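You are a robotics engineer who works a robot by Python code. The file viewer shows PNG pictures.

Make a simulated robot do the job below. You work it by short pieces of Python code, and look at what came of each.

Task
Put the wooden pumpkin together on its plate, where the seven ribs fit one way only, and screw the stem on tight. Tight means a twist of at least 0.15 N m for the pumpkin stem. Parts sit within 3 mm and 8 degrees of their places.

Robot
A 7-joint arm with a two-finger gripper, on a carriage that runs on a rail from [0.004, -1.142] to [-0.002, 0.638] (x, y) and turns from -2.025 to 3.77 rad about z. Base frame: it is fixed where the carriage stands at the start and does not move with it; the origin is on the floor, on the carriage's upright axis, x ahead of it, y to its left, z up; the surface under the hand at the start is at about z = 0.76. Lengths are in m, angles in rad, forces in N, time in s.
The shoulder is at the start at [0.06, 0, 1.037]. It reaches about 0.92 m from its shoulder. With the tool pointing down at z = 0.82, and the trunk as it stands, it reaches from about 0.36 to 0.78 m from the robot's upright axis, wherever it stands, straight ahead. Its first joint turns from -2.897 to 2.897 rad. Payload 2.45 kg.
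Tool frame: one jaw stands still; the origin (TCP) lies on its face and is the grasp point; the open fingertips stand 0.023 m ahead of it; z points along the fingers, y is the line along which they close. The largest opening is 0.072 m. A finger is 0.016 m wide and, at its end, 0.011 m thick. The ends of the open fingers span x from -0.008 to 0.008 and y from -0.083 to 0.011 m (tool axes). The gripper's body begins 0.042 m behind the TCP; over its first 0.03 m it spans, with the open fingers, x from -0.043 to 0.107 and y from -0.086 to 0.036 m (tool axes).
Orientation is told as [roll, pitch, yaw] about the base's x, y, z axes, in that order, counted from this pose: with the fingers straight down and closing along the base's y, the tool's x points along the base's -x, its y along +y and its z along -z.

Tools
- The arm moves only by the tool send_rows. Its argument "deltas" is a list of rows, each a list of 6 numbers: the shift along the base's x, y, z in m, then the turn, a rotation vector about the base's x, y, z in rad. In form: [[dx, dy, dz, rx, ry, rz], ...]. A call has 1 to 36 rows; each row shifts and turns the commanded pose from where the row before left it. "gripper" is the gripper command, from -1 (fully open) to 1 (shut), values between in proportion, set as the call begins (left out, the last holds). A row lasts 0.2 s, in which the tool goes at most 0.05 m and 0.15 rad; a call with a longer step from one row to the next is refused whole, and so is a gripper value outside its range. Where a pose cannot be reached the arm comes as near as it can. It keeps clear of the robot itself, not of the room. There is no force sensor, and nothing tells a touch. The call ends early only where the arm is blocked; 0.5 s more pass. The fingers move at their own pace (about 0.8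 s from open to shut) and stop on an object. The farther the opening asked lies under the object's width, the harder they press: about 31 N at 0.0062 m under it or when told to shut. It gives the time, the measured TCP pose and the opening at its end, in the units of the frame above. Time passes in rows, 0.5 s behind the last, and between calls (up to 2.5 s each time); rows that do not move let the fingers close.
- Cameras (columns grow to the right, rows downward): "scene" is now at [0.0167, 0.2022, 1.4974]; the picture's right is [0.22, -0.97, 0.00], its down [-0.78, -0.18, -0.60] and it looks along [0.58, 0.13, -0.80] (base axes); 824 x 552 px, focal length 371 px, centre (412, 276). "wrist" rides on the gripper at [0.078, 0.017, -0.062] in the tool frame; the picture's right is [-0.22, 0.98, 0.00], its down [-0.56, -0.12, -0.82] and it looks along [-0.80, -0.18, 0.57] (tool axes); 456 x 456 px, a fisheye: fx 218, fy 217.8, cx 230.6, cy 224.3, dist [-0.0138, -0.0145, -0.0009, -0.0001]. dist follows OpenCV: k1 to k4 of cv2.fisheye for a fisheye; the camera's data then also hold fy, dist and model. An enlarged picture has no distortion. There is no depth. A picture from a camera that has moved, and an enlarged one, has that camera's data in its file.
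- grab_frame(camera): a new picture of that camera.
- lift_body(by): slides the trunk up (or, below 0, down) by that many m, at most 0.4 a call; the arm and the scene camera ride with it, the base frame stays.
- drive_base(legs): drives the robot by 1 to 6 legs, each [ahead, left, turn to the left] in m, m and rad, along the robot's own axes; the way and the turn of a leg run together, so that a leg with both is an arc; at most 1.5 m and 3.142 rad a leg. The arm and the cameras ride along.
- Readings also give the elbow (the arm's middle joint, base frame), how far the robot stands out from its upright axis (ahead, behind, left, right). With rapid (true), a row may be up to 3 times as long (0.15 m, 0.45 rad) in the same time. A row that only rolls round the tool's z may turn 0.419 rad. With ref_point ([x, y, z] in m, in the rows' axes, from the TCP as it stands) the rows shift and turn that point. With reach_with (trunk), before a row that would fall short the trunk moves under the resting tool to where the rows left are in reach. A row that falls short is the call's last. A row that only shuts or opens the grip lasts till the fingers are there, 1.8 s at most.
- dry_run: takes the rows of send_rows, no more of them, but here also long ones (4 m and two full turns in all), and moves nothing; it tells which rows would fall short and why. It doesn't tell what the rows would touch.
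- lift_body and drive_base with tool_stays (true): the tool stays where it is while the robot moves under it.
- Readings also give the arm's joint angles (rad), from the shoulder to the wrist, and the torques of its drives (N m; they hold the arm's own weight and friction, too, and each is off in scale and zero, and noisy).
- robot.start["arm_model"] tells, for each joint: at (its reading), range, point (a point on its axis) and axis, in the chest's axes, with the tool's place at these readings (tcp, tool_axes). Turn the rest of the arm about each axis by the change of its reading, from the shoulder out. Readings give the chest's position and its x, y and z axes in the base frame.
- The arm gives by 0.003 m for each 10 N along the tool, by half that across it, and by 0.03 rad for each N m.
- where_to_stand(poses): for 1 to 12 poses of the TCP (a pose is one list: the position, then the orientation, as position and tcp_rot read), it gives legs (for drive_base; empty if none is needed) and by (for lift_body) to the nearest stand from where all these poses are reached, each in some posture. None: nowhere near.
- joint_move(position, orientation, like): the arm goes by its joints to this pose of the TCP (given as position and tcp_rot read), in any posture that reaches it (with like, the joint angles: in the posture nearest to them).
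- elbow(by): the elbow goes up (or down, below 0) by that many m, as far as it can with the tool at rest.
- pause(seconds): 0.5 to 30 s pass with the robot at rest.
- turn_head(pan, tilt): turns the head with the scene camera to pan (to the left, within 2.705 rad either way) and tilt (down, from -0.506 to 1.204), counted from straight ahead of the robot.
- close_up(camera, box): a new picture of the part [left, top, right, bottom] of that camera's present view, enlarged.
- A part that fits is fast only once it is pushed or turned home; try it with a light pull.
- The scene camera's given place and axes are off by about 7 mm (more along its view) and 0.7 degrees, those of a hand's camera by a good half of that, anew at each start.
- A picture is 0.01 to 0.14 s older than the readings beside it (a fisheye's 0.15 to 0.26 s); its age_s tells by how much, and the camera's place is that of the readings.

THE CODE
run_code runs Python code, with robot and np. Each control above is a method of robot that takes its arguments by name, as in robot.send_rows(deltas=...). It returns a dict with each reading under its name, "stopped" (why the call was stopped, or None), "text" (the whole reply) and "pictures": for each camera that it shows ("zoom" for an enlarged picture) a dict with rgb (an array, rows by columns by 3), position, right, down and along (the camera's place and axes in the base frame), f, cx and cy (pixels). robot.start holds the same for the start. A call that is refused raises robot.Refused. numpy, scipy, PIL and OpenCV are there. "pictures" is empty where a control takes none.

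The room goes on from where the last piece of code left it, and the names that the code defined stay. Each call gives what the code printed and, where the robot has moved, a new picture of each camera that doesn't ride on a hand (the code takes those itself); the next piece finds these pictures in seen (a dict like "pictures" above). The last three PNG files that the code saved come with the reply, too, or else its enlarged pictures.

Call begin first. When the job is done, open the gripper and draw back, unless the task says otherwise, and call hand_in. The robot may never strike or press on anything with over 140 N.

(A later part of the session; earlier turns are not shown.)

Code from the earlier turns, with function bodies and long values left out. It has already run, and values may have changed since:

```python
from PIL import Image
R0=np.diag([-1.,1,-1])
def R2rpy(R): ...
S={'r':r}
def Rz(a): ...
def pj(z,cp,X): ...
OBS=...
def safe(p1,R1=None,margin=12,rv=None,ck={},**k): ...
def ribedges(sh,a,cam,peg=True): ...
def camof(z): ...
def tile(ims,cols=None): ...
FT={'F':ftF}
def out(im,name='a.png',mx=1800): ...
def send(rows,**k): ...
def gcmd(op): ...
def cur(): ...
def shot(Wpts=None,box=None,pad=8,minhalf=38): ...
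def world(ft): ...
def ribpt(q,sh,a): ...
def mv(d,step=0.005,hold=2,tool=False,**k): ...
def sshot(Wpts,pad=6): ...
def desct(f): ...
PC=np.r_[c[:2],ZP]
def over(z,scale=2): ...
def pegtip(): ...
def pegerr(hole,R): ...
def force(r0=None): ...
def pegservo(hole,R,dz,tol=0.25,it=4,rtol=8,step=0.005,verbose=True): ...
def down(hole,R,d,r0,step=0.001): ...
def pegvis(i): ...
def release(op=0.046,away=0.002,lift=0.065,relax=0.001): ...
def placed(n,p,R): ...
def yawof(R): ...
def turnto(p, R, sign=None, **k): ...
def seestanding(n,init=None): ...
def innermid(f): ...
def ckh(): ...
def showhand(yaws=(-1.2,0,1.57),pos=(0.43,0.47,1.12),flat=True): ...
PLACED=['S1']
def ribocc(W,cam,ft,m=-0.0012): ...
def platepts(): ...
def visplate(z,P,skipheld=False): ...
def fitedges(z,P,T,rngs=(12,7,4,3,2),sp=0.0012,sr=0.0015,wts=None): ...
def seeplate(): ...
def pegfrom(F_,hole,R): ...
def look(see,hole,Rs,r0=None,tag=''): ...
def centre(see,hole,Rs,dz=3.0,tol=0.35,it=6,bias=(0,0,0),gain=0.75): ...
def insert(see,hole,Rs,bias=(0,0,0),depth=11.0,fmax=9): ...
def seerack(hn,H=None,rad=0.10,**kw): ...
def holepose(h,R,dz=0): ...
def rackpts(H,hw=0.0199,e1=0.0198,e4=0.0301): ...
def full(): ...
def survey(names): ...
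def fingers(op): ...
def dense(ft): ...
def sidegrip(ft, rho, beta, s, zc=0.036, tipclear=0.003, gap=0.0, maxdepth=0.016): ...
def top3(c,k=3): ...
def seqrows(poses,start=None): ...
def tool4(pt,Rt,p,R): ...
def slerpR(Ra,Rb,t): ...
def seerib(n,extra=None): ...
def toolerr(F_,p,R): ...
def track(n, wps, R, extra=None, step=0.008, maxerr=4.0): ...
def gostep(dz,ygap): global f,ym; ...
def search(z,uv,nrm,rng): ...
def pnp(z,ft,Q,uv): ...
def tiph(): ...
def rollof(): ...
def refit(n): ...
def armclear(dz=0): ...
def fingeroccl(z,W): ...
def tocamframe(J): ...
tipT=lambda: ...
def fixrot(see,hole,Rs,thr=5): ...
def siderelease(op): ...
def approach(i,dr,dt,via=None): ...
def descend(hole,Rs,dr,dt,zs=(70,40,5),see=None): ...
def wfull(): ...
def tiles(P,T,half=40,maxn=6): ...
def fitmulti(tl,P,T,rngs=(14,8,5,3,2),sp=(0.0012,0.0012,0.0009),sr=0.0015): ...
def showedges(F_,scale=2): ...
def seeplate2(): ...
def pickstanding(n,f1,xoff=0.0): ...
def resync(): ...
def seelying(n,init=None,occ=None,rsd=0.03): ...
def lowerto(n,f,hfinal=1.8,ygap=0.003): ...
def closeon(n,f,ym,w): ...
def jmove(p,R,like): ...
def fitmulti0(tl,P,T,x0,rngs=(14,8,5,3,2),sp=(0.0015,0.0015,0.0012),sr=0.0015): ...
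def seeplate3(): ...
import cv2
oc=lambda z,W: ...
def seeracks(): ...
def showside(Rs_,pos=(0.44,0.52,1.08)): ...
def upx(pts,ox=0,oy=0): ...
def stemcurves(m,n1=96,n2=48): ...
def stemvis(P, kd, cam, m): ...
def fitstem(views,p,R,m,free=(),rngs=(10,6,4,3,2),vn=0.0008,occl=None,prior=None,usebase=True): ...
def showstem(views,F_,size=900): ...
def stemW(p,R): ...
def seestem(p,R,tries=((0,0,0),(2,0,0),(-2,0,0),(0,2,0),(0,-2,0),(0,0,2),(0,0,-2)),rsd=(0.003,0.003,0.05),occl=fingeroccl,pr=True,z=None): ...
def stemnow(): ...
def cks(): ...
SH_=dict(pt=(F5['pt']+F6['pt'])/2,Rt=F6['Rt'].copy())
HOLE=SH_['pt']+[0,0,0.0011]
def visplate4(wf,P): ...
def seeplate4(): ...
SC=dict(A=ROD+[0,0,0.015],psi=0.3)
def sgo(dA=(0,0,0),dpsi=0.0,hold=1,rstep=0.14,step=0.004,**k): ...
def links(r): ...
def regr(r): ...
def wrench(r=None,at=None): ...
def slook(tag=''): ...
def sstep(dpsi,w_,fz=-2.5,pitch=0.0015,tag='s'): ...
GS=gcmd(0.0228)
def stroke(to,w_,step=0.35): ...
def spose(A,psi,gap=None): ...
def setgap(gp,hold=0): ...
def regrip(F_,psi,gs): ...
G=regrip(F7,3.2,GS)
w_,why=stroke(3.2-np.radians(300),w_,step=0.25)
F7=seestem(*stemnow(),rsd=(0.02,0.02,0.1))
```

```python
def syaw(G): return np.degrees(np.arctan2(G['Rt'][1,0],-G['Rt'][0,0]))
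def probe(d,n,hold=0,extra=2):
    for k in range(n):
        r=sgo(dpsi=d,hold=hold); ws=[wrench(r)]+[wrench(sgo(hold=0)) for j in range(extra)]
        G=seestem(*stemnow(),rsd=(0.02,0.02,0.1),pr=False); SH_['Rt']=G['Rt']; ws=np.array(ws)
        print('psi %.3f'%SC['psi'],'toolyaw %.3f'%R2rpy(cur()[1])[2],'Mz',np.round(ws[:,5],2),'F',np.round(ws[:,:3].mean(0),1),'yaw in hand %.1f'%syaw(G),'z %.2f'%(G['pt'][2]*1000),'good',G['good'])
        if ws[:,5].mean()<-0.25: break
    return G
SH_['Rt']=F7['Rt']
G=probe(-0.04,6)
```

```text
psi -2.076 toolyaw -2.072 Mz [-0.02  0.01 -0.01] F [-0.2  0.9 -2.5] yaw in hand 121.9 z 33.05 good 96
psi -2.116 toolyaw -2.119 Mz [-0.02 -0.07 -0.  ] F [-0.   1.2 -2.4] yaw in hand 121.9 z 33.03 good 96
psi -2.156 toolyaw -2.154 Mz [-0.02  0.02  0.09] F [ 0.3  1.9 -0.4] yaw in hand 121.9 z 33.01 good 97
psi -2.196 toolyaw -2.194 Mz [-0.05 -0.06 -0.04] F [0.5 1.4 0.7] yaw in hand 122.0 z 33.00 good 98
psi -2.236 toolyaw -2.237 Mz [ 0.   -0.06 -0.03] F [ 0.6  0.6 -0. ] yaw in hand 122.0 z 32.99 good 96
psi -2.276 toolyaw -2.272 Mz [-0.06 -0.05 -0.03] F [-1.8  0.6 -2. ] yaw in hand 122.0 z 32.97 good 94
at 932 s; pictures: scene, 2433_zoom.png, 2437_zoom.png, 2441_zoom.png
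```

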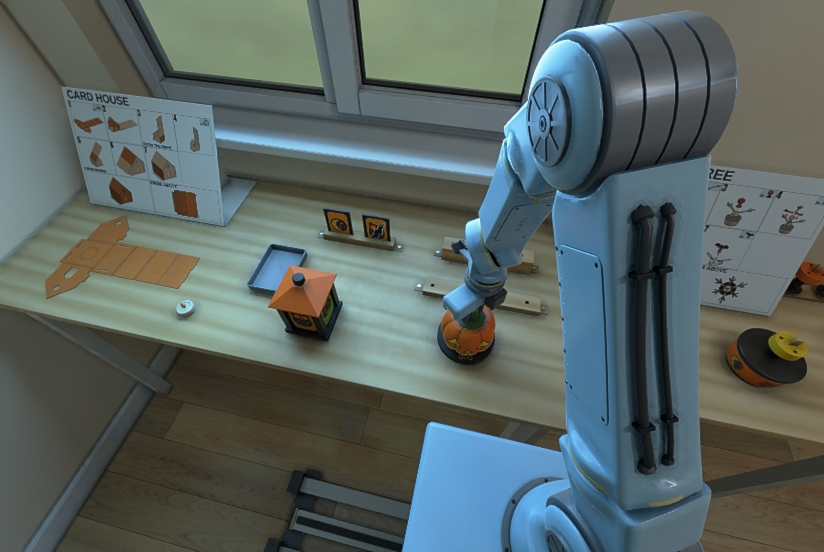

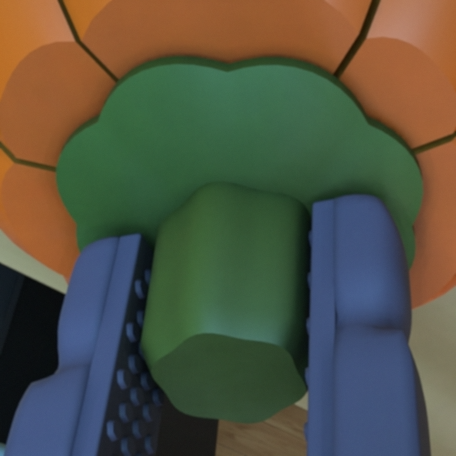

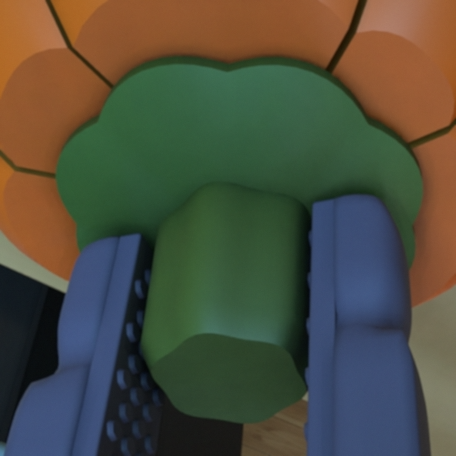

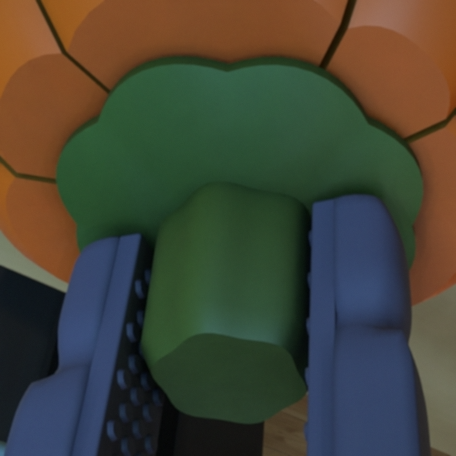

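```python
G=regrip(G,SC['psi']+np.radians(302),GS); e,w_=slook(); y0=syaw(G)
def stroke2(to,w_,y0,step=0.15):
    while SC['psi']>to+1e-3:
        e,w_=sstep(-min(step,SC['psi']-to),w_,pitch=0.00125,fz=-1.5)
        G=seestem(*stemnow(),rsd=(0.02,0.02,0.1),pr=False); SH_['Rt']=G['Rt']; sl=(syaw(G)-y0+180)%360-180; print('      slip %.1f'%sl,'good',G['good'])
        if np.abs(w_[:3]).max()>14: return w_,G,'force'
        if sl>3: return w_,G,'slip'
        if w_[5]<-0.125:
            m=np.mean([wrench(sgo(hold=0))[5] for k in range(3)]); print('   Mz',round(m,3))
            if m<-0.10: return w_,G,'tight'
    return w_,G,'end'
w_,G,why=stroke2(-2.2,w_,y0); print(why); out(showstem([G['z']],G))
```

```text
opening 0.0368
stem in tool [ -0.41 -14.21  32.97] axis [    0.9     2.8 -1000. ] yaw -179.9 good 104/111 sd [0.05 0.04 0.07 1.49 1.83 3.64]
opening 0.0255
stem in tool [  0.21 -12.68  33.02] axis [   -1.6     0.4 -1000. ] yaw -179.7 good 100/106 sd [0.05 0.04 0.08 2.06 2.39 3.55]
 psi 2.99 e [ -0.82   0.13 -11.53] tilt [-3.  2.] g 81/86 cmd [  0.2   0.7 -10.8] j7 -1.66 F [-1.3  2.9  0.8] M [-0.03 -0.03  0.01]
s psi 2.84 e [ -0.71   0.26 -11.61] tilt [-1.  2.] g 80/86 cmd [  0.3   0.4 -11.2] j7 -1.52 F [2.5 0.7 2.6] M [ 0.08  0.07 -0.07]
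      slip 0.0 good 100
s psi 2.69 e [ -0.59   0.47 -11.71] tilt [1. 3.] g 77/84 cmd [  0.1   0.4 -11.8] j7 -1.37 F [ 1.2  0.7 -1.3] M [ 0.12  0.05 -0.07]
      slip 0.1 good 101
s psi 2.54 e [ -0.7    0.43 -11.66] tilt [0. 1.] g 76/83 cmd [ -0.1   0.4 -11.9] j7 -1.22 F [ 0.3  2.5 -2.9] M [-0.01 -0.05 -0.04]
      slip 0.0 good 101
s psi 2.39 e [ -0.5    0.62 -11.65] tilt [3. 3.] g 76/83 cmd [ -0.1   0.2 -11.7] j7 -1.07 F [1.7 1.1 1.4] M [ 0.05 -0.07 -0.03]
      slip 0.0 good 102
s psi 2.24 e [ -0.4    0.54 -11.6 ] tilt [ 3. -0.] g 75/83 cmd [ -0.2   0.1 -12.2] j7 -0.92 F [ 1.2 -0.1 -3.6] M [ 0.05 -0.01 -0.08]
      slip 0.0 good 104
s psi 2.09 e [ -0.3    0.74 -11.72] tilt [ 4. -0.] g 74/88 cmd [ -0.4   0.1 -11.9] j7 -0.78 F [ 1.  -0.6 -3.5] M [ 0.12  0.03 -0.05]
      slip 0.1 good 101
s psi 1.94 e [ -0.54   0.92 -11.76] tilt [-1.  1.] g 67/85 cmd [ -0.5   0.1 -11.6] j7 -0.63 F [ 0.6 -0.9 -1.6] M [ 0.01  0.01 -0.07]
      slip 0.1 good 96
s psi 1.79 e [ -0.07   0.68 -11.86] tilt [2. 2.] g 69/84 cmd [ -0.5   0.2 -11.6] j7 -0.49 F [ 1.1 -1.4 -3.6] M [ 0.02 -0.03 -0.02]
      slip 0.1 good 94
s psi 1.64 e [ -0.05   0.78 -11.77] tilt [1. 3.] g 66/83 cmd [ -0.6   0.3 -11.4] j7 -0.34 F [-0.1 -0.4 -2.7] M [ 0.01 -0.03 -0.07]
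      slip 0.1 good 93
s psi 1.49 e [  0.03   0.61 -11.83] tilt [ 1. -1.] g 63/82 cmd [ -0.6   0.3 -11.2] j7 -0.21 F [ 0.4 -0.  -0.3] M [ 0.02  0.06 -0.05]
      slip 0.1 good 96
s psi 1.34 e [  0.19   0.71 -11.78] tilt [ 2. -0.] g 62/83 cmd [ -0.6   0.3 -11.4] j7 -0.08 F [ 0.  -2.2  1.1] M [ 0.13  0.12 -0.04]
      slip 0.1 good 97
s psi 1.19 e [  0.33   0.63 -11.9 ] tilt [ 2. -2.] g 62/83 cmd [ -0.6   0.5 -11.8] j7 0.05 F [-0.7 -2.5 -0.1] M [ 0.08  0.02 -0.11]
      slip 0.1 good 97
s psi 1.04 e [  0.33   0.6  -11.88] tilt [ 0. -3.] g 55/85 cmd [ -0.6   0.8 -12.1] j7 0.18 F [-1.5 -1.3 -0.4] M [-0.01  0.   -0.1 ]
      slip 0.1 good 95
s psi 0.89 e [  0.37   0.49 -11.85] tilt [-1. -4.] g 62/87 cmd [ -0.4   0.9 -12.3] j7 0.30 F [-0.4 -1.9 -2.7] M [0.06 0.09 0.  ]
      slip 0.1 good 96
s psi 0.74 e [  0.09   0.32 -11.84] tilt [-2. -3.] g 59/83 cmd [ -0.4   1.1 -12.1] j7 0.43 F [-0.6 -1.  -0.3] M [-0.03  0.06 -0.04]
      slip 0.1 good 95
s psi 0.59 e [  0.44   0.36 -12.03] tilt [-2. -3.] g 57/82 cmd [ -0.4   1.2 -12.3] j7 0.55 F [-1.1  1.6  0.8] M [ 0.04 -0.03 -0.03]
      slip 0.1 good 94
s psi 0.44 e [  0.55   0.32 -12.14] tilt [-4. -2.] g 59/83 cmd [ -0.3   1.1 -12.7] j7 0.67 F [-1.8 -0.3 -2.4] M [ 0.02  0.01 -0.13]
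      slip 0.1 good 95
   Mz -0.02
s psi 0.29 e [  0.53   0.18 -12.14] tilt [ 1. -1.] g 65/83 cmd [ -0.1   1.1 -12.6] j7 0.77 F [-2.5 -0.1 -0.4] M [ 0.05 -0.02 -0.11]
      slip 0.1 good 94
s psi 0.14 e [  0.71   0.15 -12.31] tilt [ 1. -0.] g 61/83 cmd [  0.1   1.1 -12.8] j7 0.90 F [-0.9  1.1 -2.7] M [-0.05  0.16 -0.05]
      slip 0.1 good 96
s psi -0.01 e [  0.57   0.11 -12.09] tilt [-2.  1.] g 67/85 cmd [  0.2   0.9 -12.6] j7 1.00 F [-0.5  1.3 -2.4] M [ 0.05  0.05 -0.15]
      slip 0.5 good 93
   Mz -0.142
tight
at 963 s; pictures: scene, a.png
```

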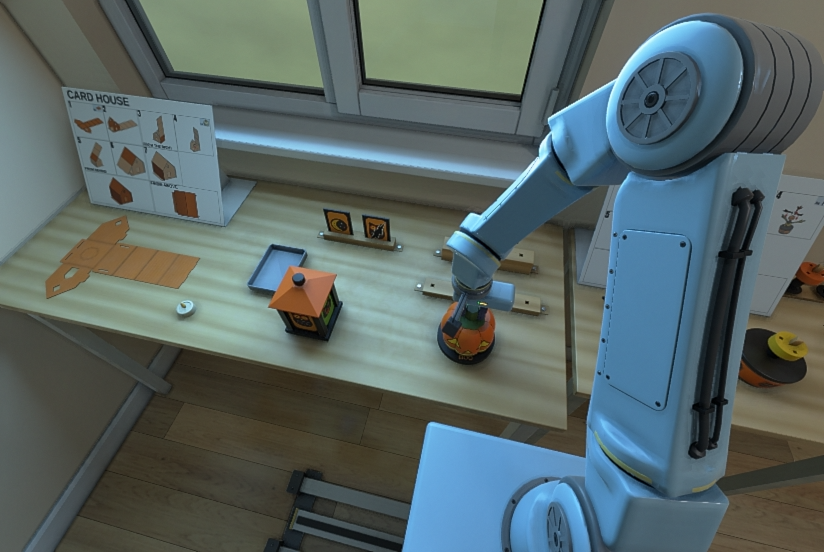

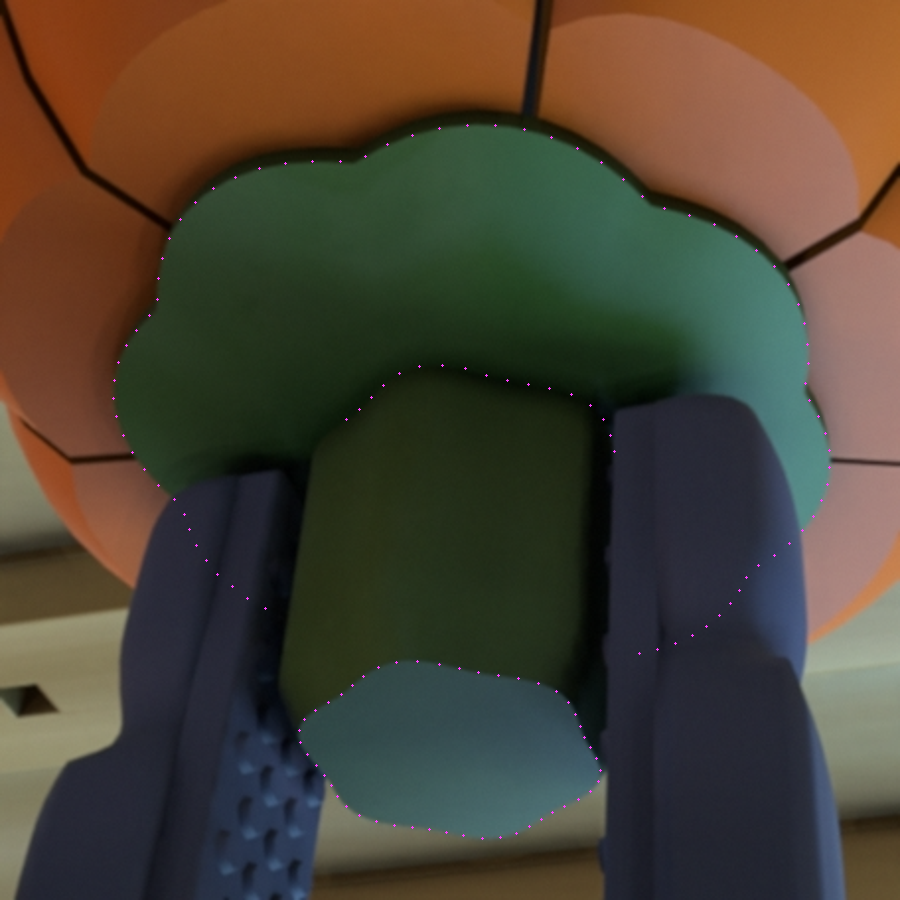

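```python
G=probe(-0.035,6,extra=4)
```

```text
psi -0.040 toolyaw -0.040 Mz [-0.1  -0.02 -0.16 -0.   -0.07] F [1.3 1.4 0.2] yaw in hand -176.5 z 32.92 good 95
psi -0.075 toolyaw -0.070 Mz [-0.21 -0.16 -0.1  -0.08 -0.03] F [-1.1  1.  -0.3] yaw in hand -175.3 z 32.94 good 96
psi -0.110 toolyaw -0.103 Mz [-0.03 -0.04 -0.09 -0.11 -0.11] F [1.7 0.8 0.2] yaw in hand -173.5 z 32.93 good 96
psi -0.145 toolyaw -0.141 Mz [-0.12 -0.07 -0.09 -0.1  -0.04] F [-1.7  0.5  0.1] yaw in hand -171.4 z 32.95 good 99
psi -0.180 toolyaw -0.175 Mz [-0.13 -0.17 -0.05 -0.11 -0.07] F [-0.5  0.2 -0.4] yaw in hand -169.8 z 32.95 good 99
psi -0.215 toolyaw -0.206 Mz [-0.21 -0.21 -0.1  -0.13 -0.14] F [-0.7  1.1 -2.6] yaw in hand -168.5 z 32.88 good 98
at 973 s; pictures: scene, 2592_zoom.png, 2598_zoom.png, 2604_zoom.png
```

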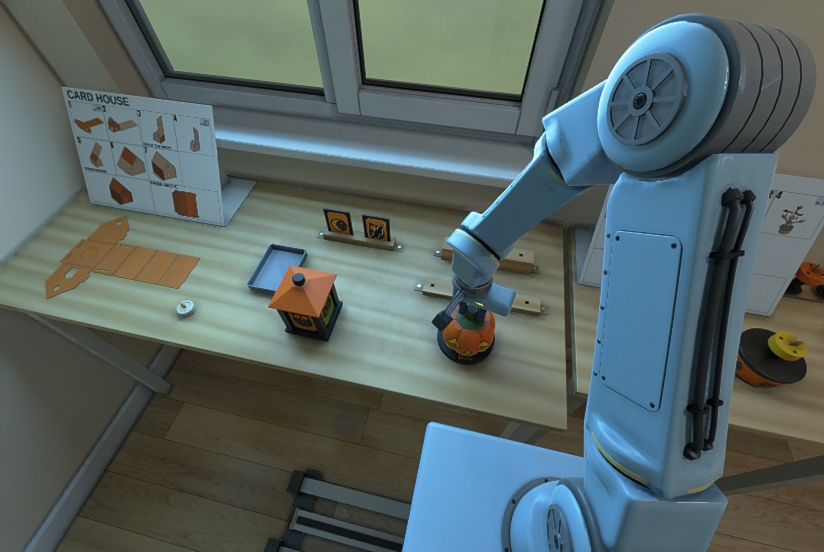

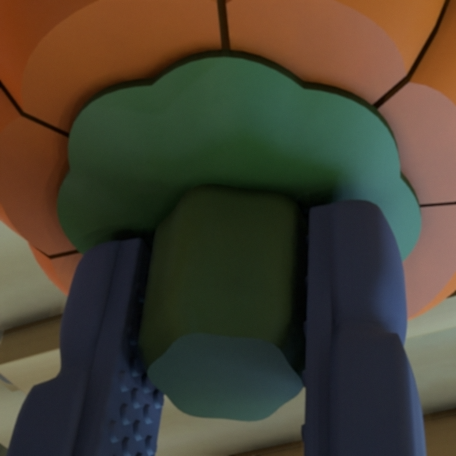

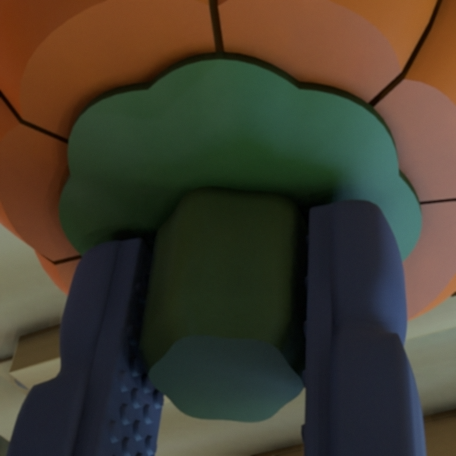

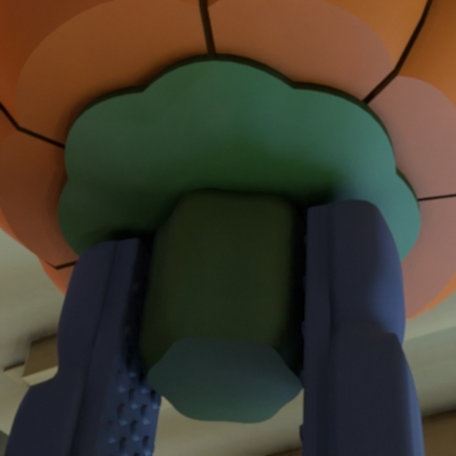

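```python
r=sgo(hold=3,gripper=1.0); print(r['opening'],np.round(wrench(r),2))
def probe2(d,n,lim=-0.30):
    for k in range(n):
        r=sgo(dpsi=d,hold=0); ws=[wrench(r)]+[wrench(sgo(hold=0)) for j in range(2)]
        G=seestem(*stemnow(),rsd=(0.02,0.02,0.1),pr=False); SH_['Rt']=G['Rt']; ws=np.array(ws)
        print('psi %.3f'%SC['psi'],'Mz',np.round(ws[:,5],2),'t7',r['joint torques'][6],'F',np.round(ws[:,:3].mean(0),1),'yaw in hand %.1f'%syaw(G),'stem world yaw %.1f'%(np.degrees(SC['psi'])+syaw(G)),'z %.2f'%(G['pt'][2]*1000),'good',G['good'])
        if ws[:,5].mean()<lim: break
    return G
G=probe2(-0.035,8,lim=-0.27); out(showstem([G['z']],G))
```

```text
0.0255 [ 0.27  0.58 -3.08  0.01 -0.   -0.11]
psi -0.250 Mz [-0.18 -0.25 -0.18] t7 0.01 F [ 0.2  1.5 -0.4] yaw in hand -168.2 stem world yaw -182.6 z 32.81 good 100
psi -0.285 Mz [-0.25 -0.26 -0.18] t7 0.13 F [-0.3  0.9 -2.7] yaw in hand -168.2 stem world yaw -184.6 z 32.82 good 101
psi -0.320 Mz [-0.21 -0.3  -0.19] t7 0.1 F [-0.7  0.3 -3.3] yaw in hand -168.2 stem world yaw -186.5 z 32.81 good 98
psi -0.355 Mz [-0.33 -0.27 -0.21] t7 0.17 F [ 1.3  1.1 -3.4] yaw in hand -168.2 stem world yaw -188.5 z 32.81 good 99
psi -0.390 Mz [-0.31 -0.26 -0.3 ] t7 0.21 F [-0.9  0.9 -2.7] yaw in hand -168.0 stem world yaw -190.3 z 32.83 good 97
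at 980 s; pictures: scene, a.png
```

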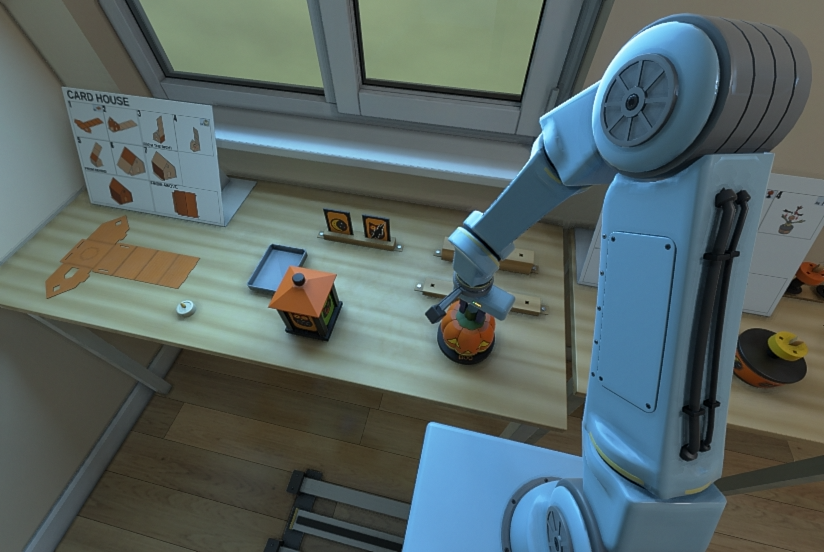

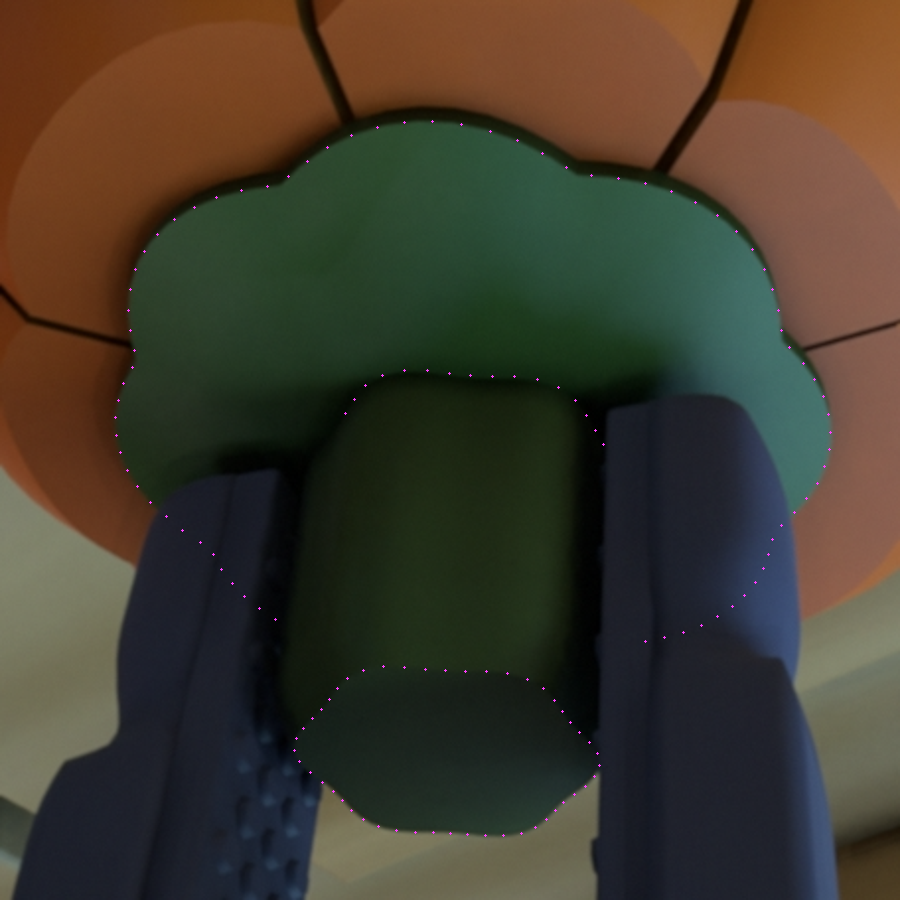

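```python
sgo(dpsi=0.006,hold=0); e0,w_=slook('before')
sgo([0,0,0.003],hold=1,step=0.001); e1,w_=slook('pull')
G2=seestem(*stemnow(),rsd=(0.02,0.02,0.1))
sgo([0,0,-0.002],hold=1,step=0.001); sgo(hold=3,gripper=gcmd(0.045)); print(S['r']['opening'])
setgap(0.006,1); G3=seestem(G2['p'],G2['R']); print('stem world',G3['p'],np.degrees(np.arctan2(G3['R'][1,0],G3['R'][0,0])),np.degrees(np.arctan2(G2['R'][1,0],G2['R'][0,0])))
mv([0,0,0.045],step=0.012,hold=0); mv([0,0,0.04],step=0.02,hold=3,gripper=-1.0)
W=np.vstack([world(FT[n]) for n in PLACED]+[stemW(G3['p'],G3['R'])]); z=shot(W); out(np.array(Image.fromarray(z['rgb']).resize((912,912),Image.BICUBIC)))
```

```text
before psi -0.38 e [  0.56  -0.41 -12.46] tilt [-3. -3.] g 71/81 cmd [  0.2   0.9 -12.6] j7 1.27 F [ 0.7 -0.3 -3.4] M [-0.02  0.09  0.05]
pull psi -0.38 e [  0.69  -0.43 -12.7 ] tilt [-2. -3.] g 75/81 cmd [ 0.2  0.9 -9.6] j7 1.27 F [ 0.3 -0.2 10.6] M [ 0.2   0.06 -0.02]
stem in tool [  0.2  -12.55  32.83] axis [   -5.5     1.7 -1000. ] yaw -168.0 good 98/105 sd [0.05 0.05 0.08 2.25 2.25 3.45]
0.0449
stem in tool [ -0.45 -18.79  33.8 ] axis [   -4.1     2.  -1000. ] yaw -168.0 good 108/120 sd [0.04 0.06 0.07 1.36 1.68 3.47]
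stem world [0.3984 0.3639 0.8529] 169.81603477159402 170.1294409812877
at 987 s; pictures: scene, a.png
```

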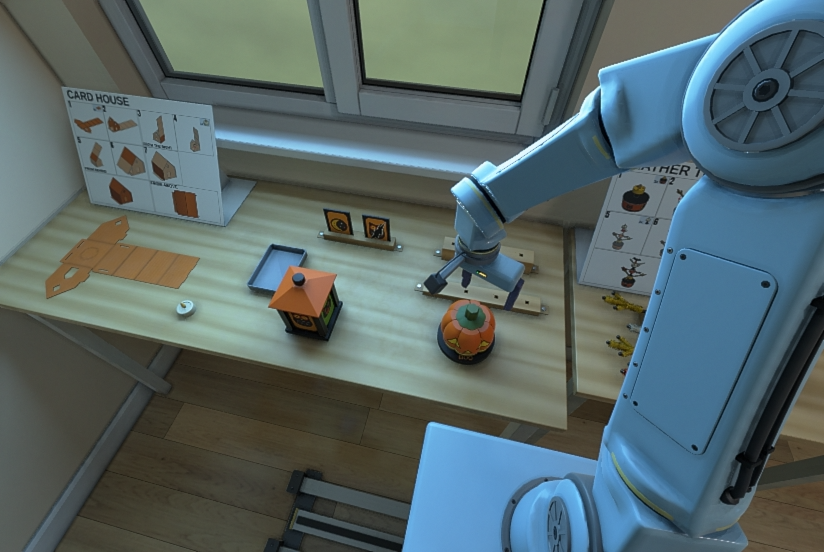

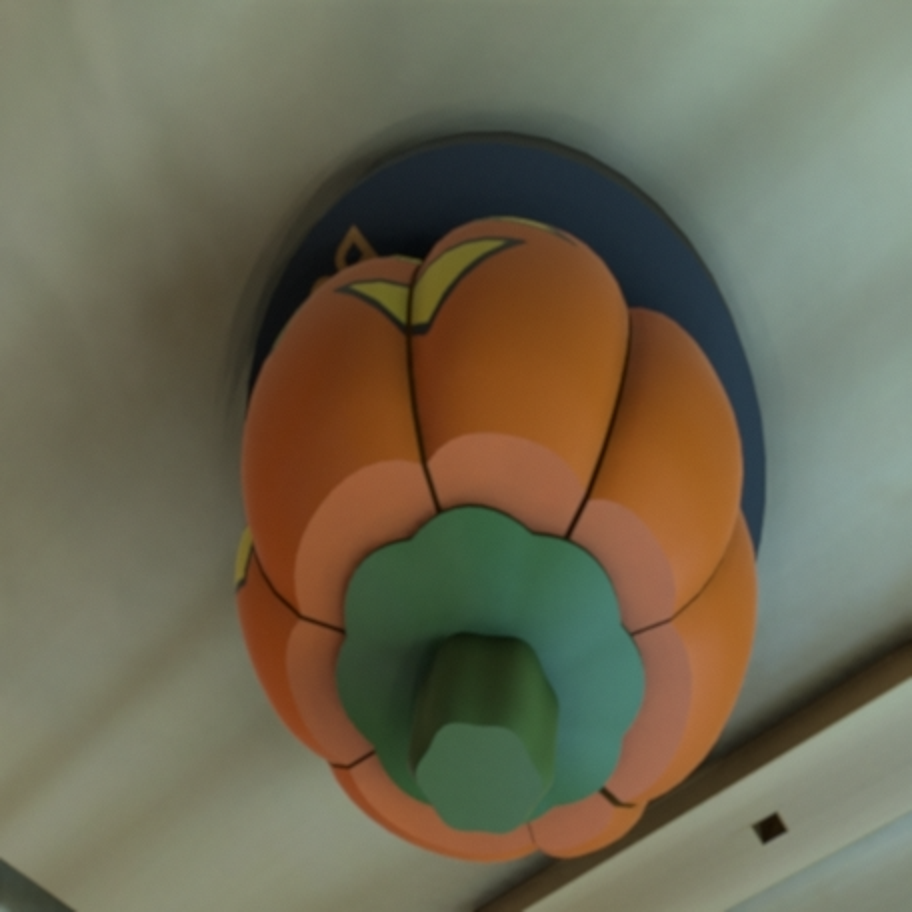

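```python
OBS['stemtop']=(PC[0]-0.03,PC[0]+0.03,PC[1]-0.03,PC[1]+0.03,0.85,0.888)
ims=[]; FV=[]
for psi in (-1.4,0.1,1.6,3.0):
    R_=Rz(psi)@R0; p_=np.array([PC[0],PC[1],0.945])+R_[:,0]*0.025-R_[:,1]*0.0
    safe(p_,R_,ck=dict(op=0.072),hold=3,quiet=True,margin=20)
    HOLEsave=HOLE.copy(); F_=seeplate4(); z=shot(W,pad=3); FV.append(z)
    cp,cR=camof(z); tp,tR=z['avg']; p2,R2=F_['tool']; cm=(p2+R2@tR.T@(cp-tp),R2@tR.T@cR)
    im=np.array(Image.fromarray(z['rgb']).resize((900,900),Image.BICUBIC))
    for n in PLACED:
        ft=FT[n]; Q,D=ribedges(ft['sh'],ft['a'],ft['R'].T@(cm[0]-ft['p']),False); X=ribpt(Q,ft['sh'],ft['a'])@ft['R'].T+ft['p']; vis=np.linalg.norm(X[:,:2]-PC[:2],axis=1)>0.031
        for m_ in PLACED:
            if m_!=n: vis&=~ribocc(X,cm[0],FT[m_],0.0015)
        for q in (pj(z,cm,X[vis])+0.5)*900/456: cv2.circle(im,(int(q[0]),int(q[1])),1,(0,255,255),-1)
    ims.append(im)
out(tile(ims,2))
```

```text
clear {'stemtop': 34.0, 'rod': 56.5, 'S1': 68.3, 'S3': 68.3}
  clear {'stemtop': 34.0, 'rod': 55.2, 'S1': 68.3, 'S3': 68.3}
  clear {'stemtop': 34.0, 'rod': 55.2, 'S2': 68.3, 'Rr': 68.3}
  clear {'stemtop': 34.0, 'rod': 55.3, 'F': 68.3, 'Rr': 68.3}
at 998 s; pictures: scene, a.png
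```

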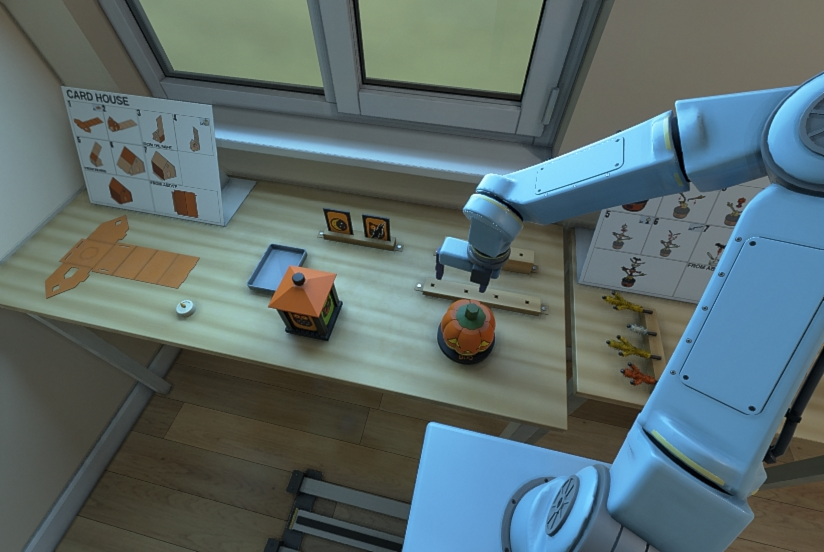

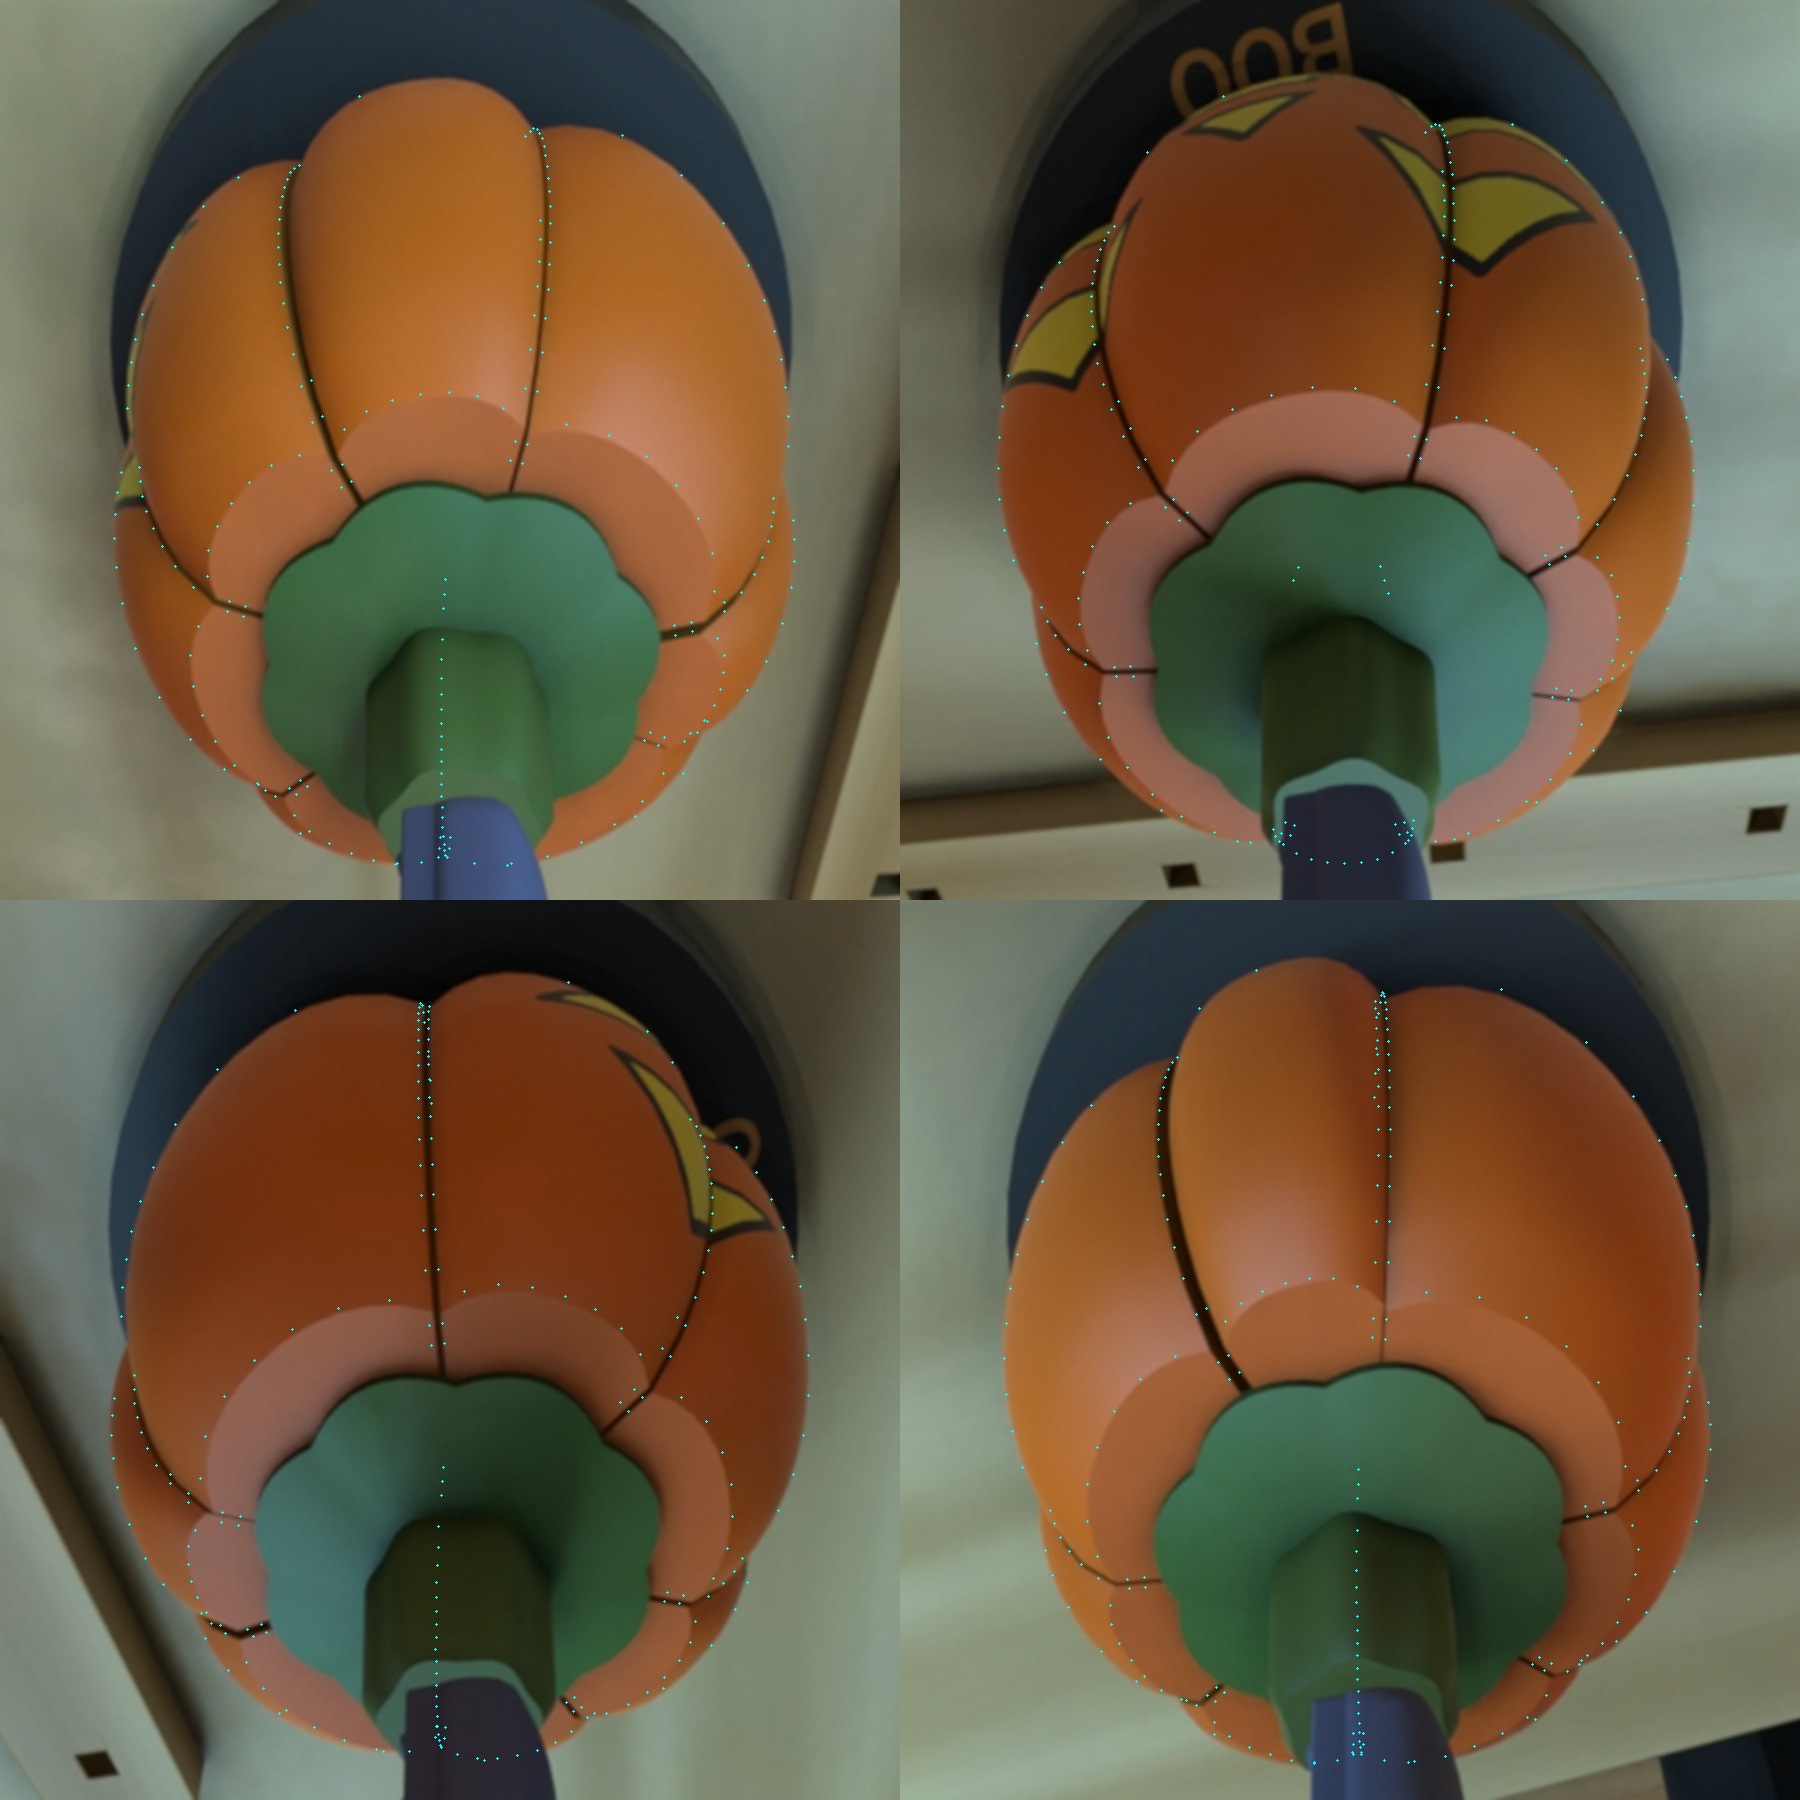

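```python
safe([0.42,0.33,1.05],Rz(1.5)@R0,ck=dict(op=0.072),quiet=True)
safe([0.42,0.15,1.12],Rz(0.0)@R0,ck=dict(op=0.072),hold=2,gripper=-1.0)
zs=sshot(np.vstack([W,[[0.33,0.28,0.76],[0.33,0.45,0.76]]])); 
out(np.hstack([zs['rgb'],robot.start['pictures']['scene']['rgb']]))
```

```text
clear {'stemtop': 38.4, 'rod': 60.7, 'F': 72.7, 'L': 72.7}
  clear {'stemtop': 141.9, 'rod': 165.6, 'L': 176.2, 'F': 176.8}
t 1003.9 p [0.4178, 0.1479, 1.1181] rpy [0.003, 0.001, 0.001] op 0.0719 q [0.899, 0.101, 0.829, 2.056, -0.412, 1.197, -0.361] stop None
  err mm,rad [-2.2 -2.1 -1.9] [0.003 0.001 0.001]
at 1004 s; pictures: scene, a.png
```

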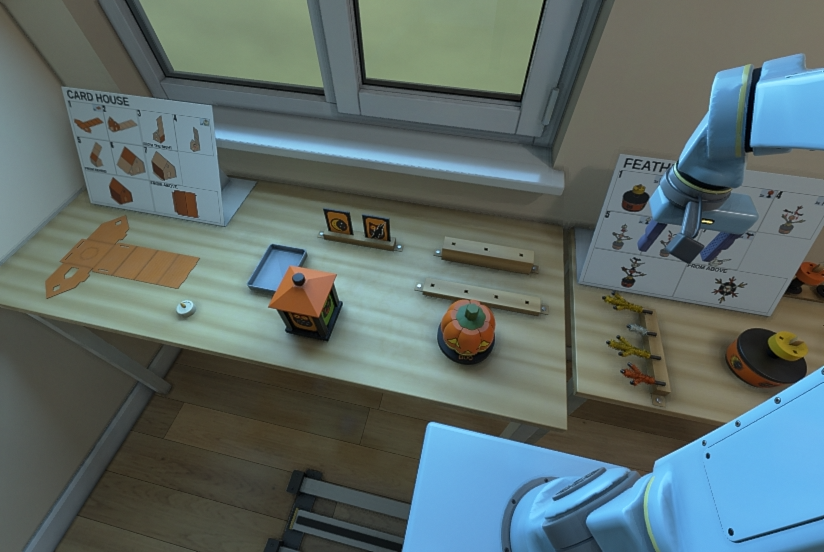

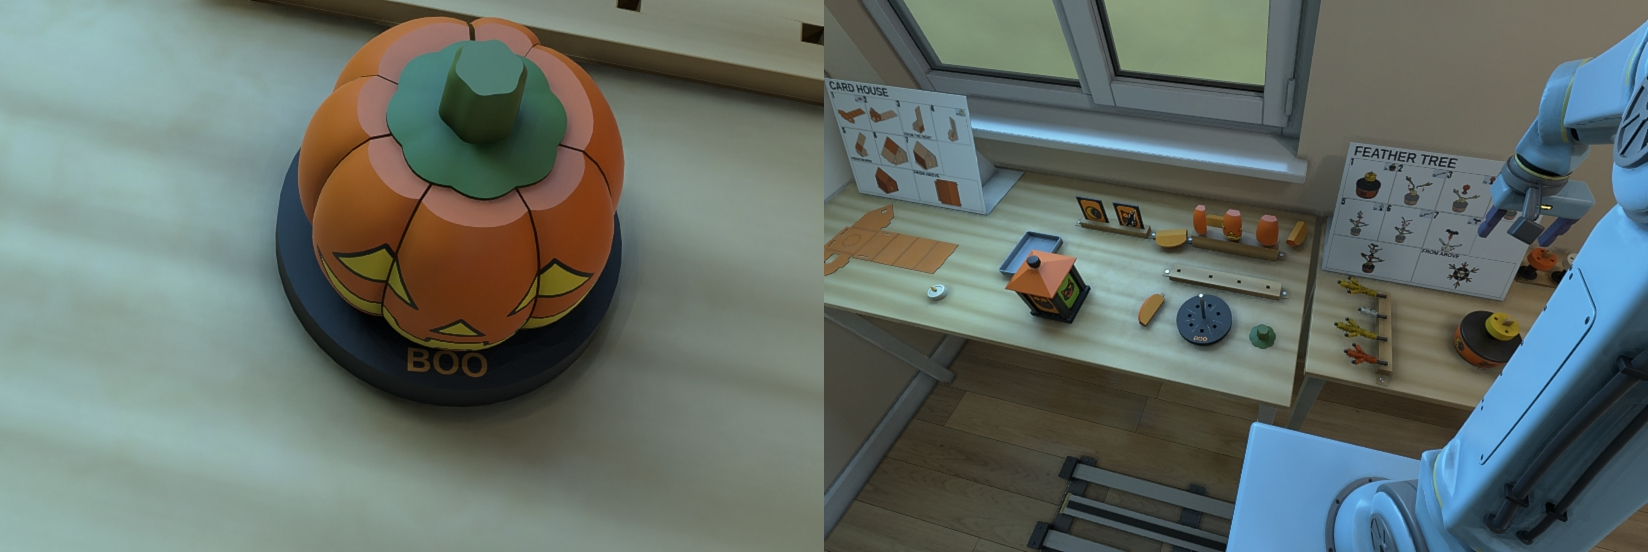

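Request:
hand_in()

```text
Handed in.
```

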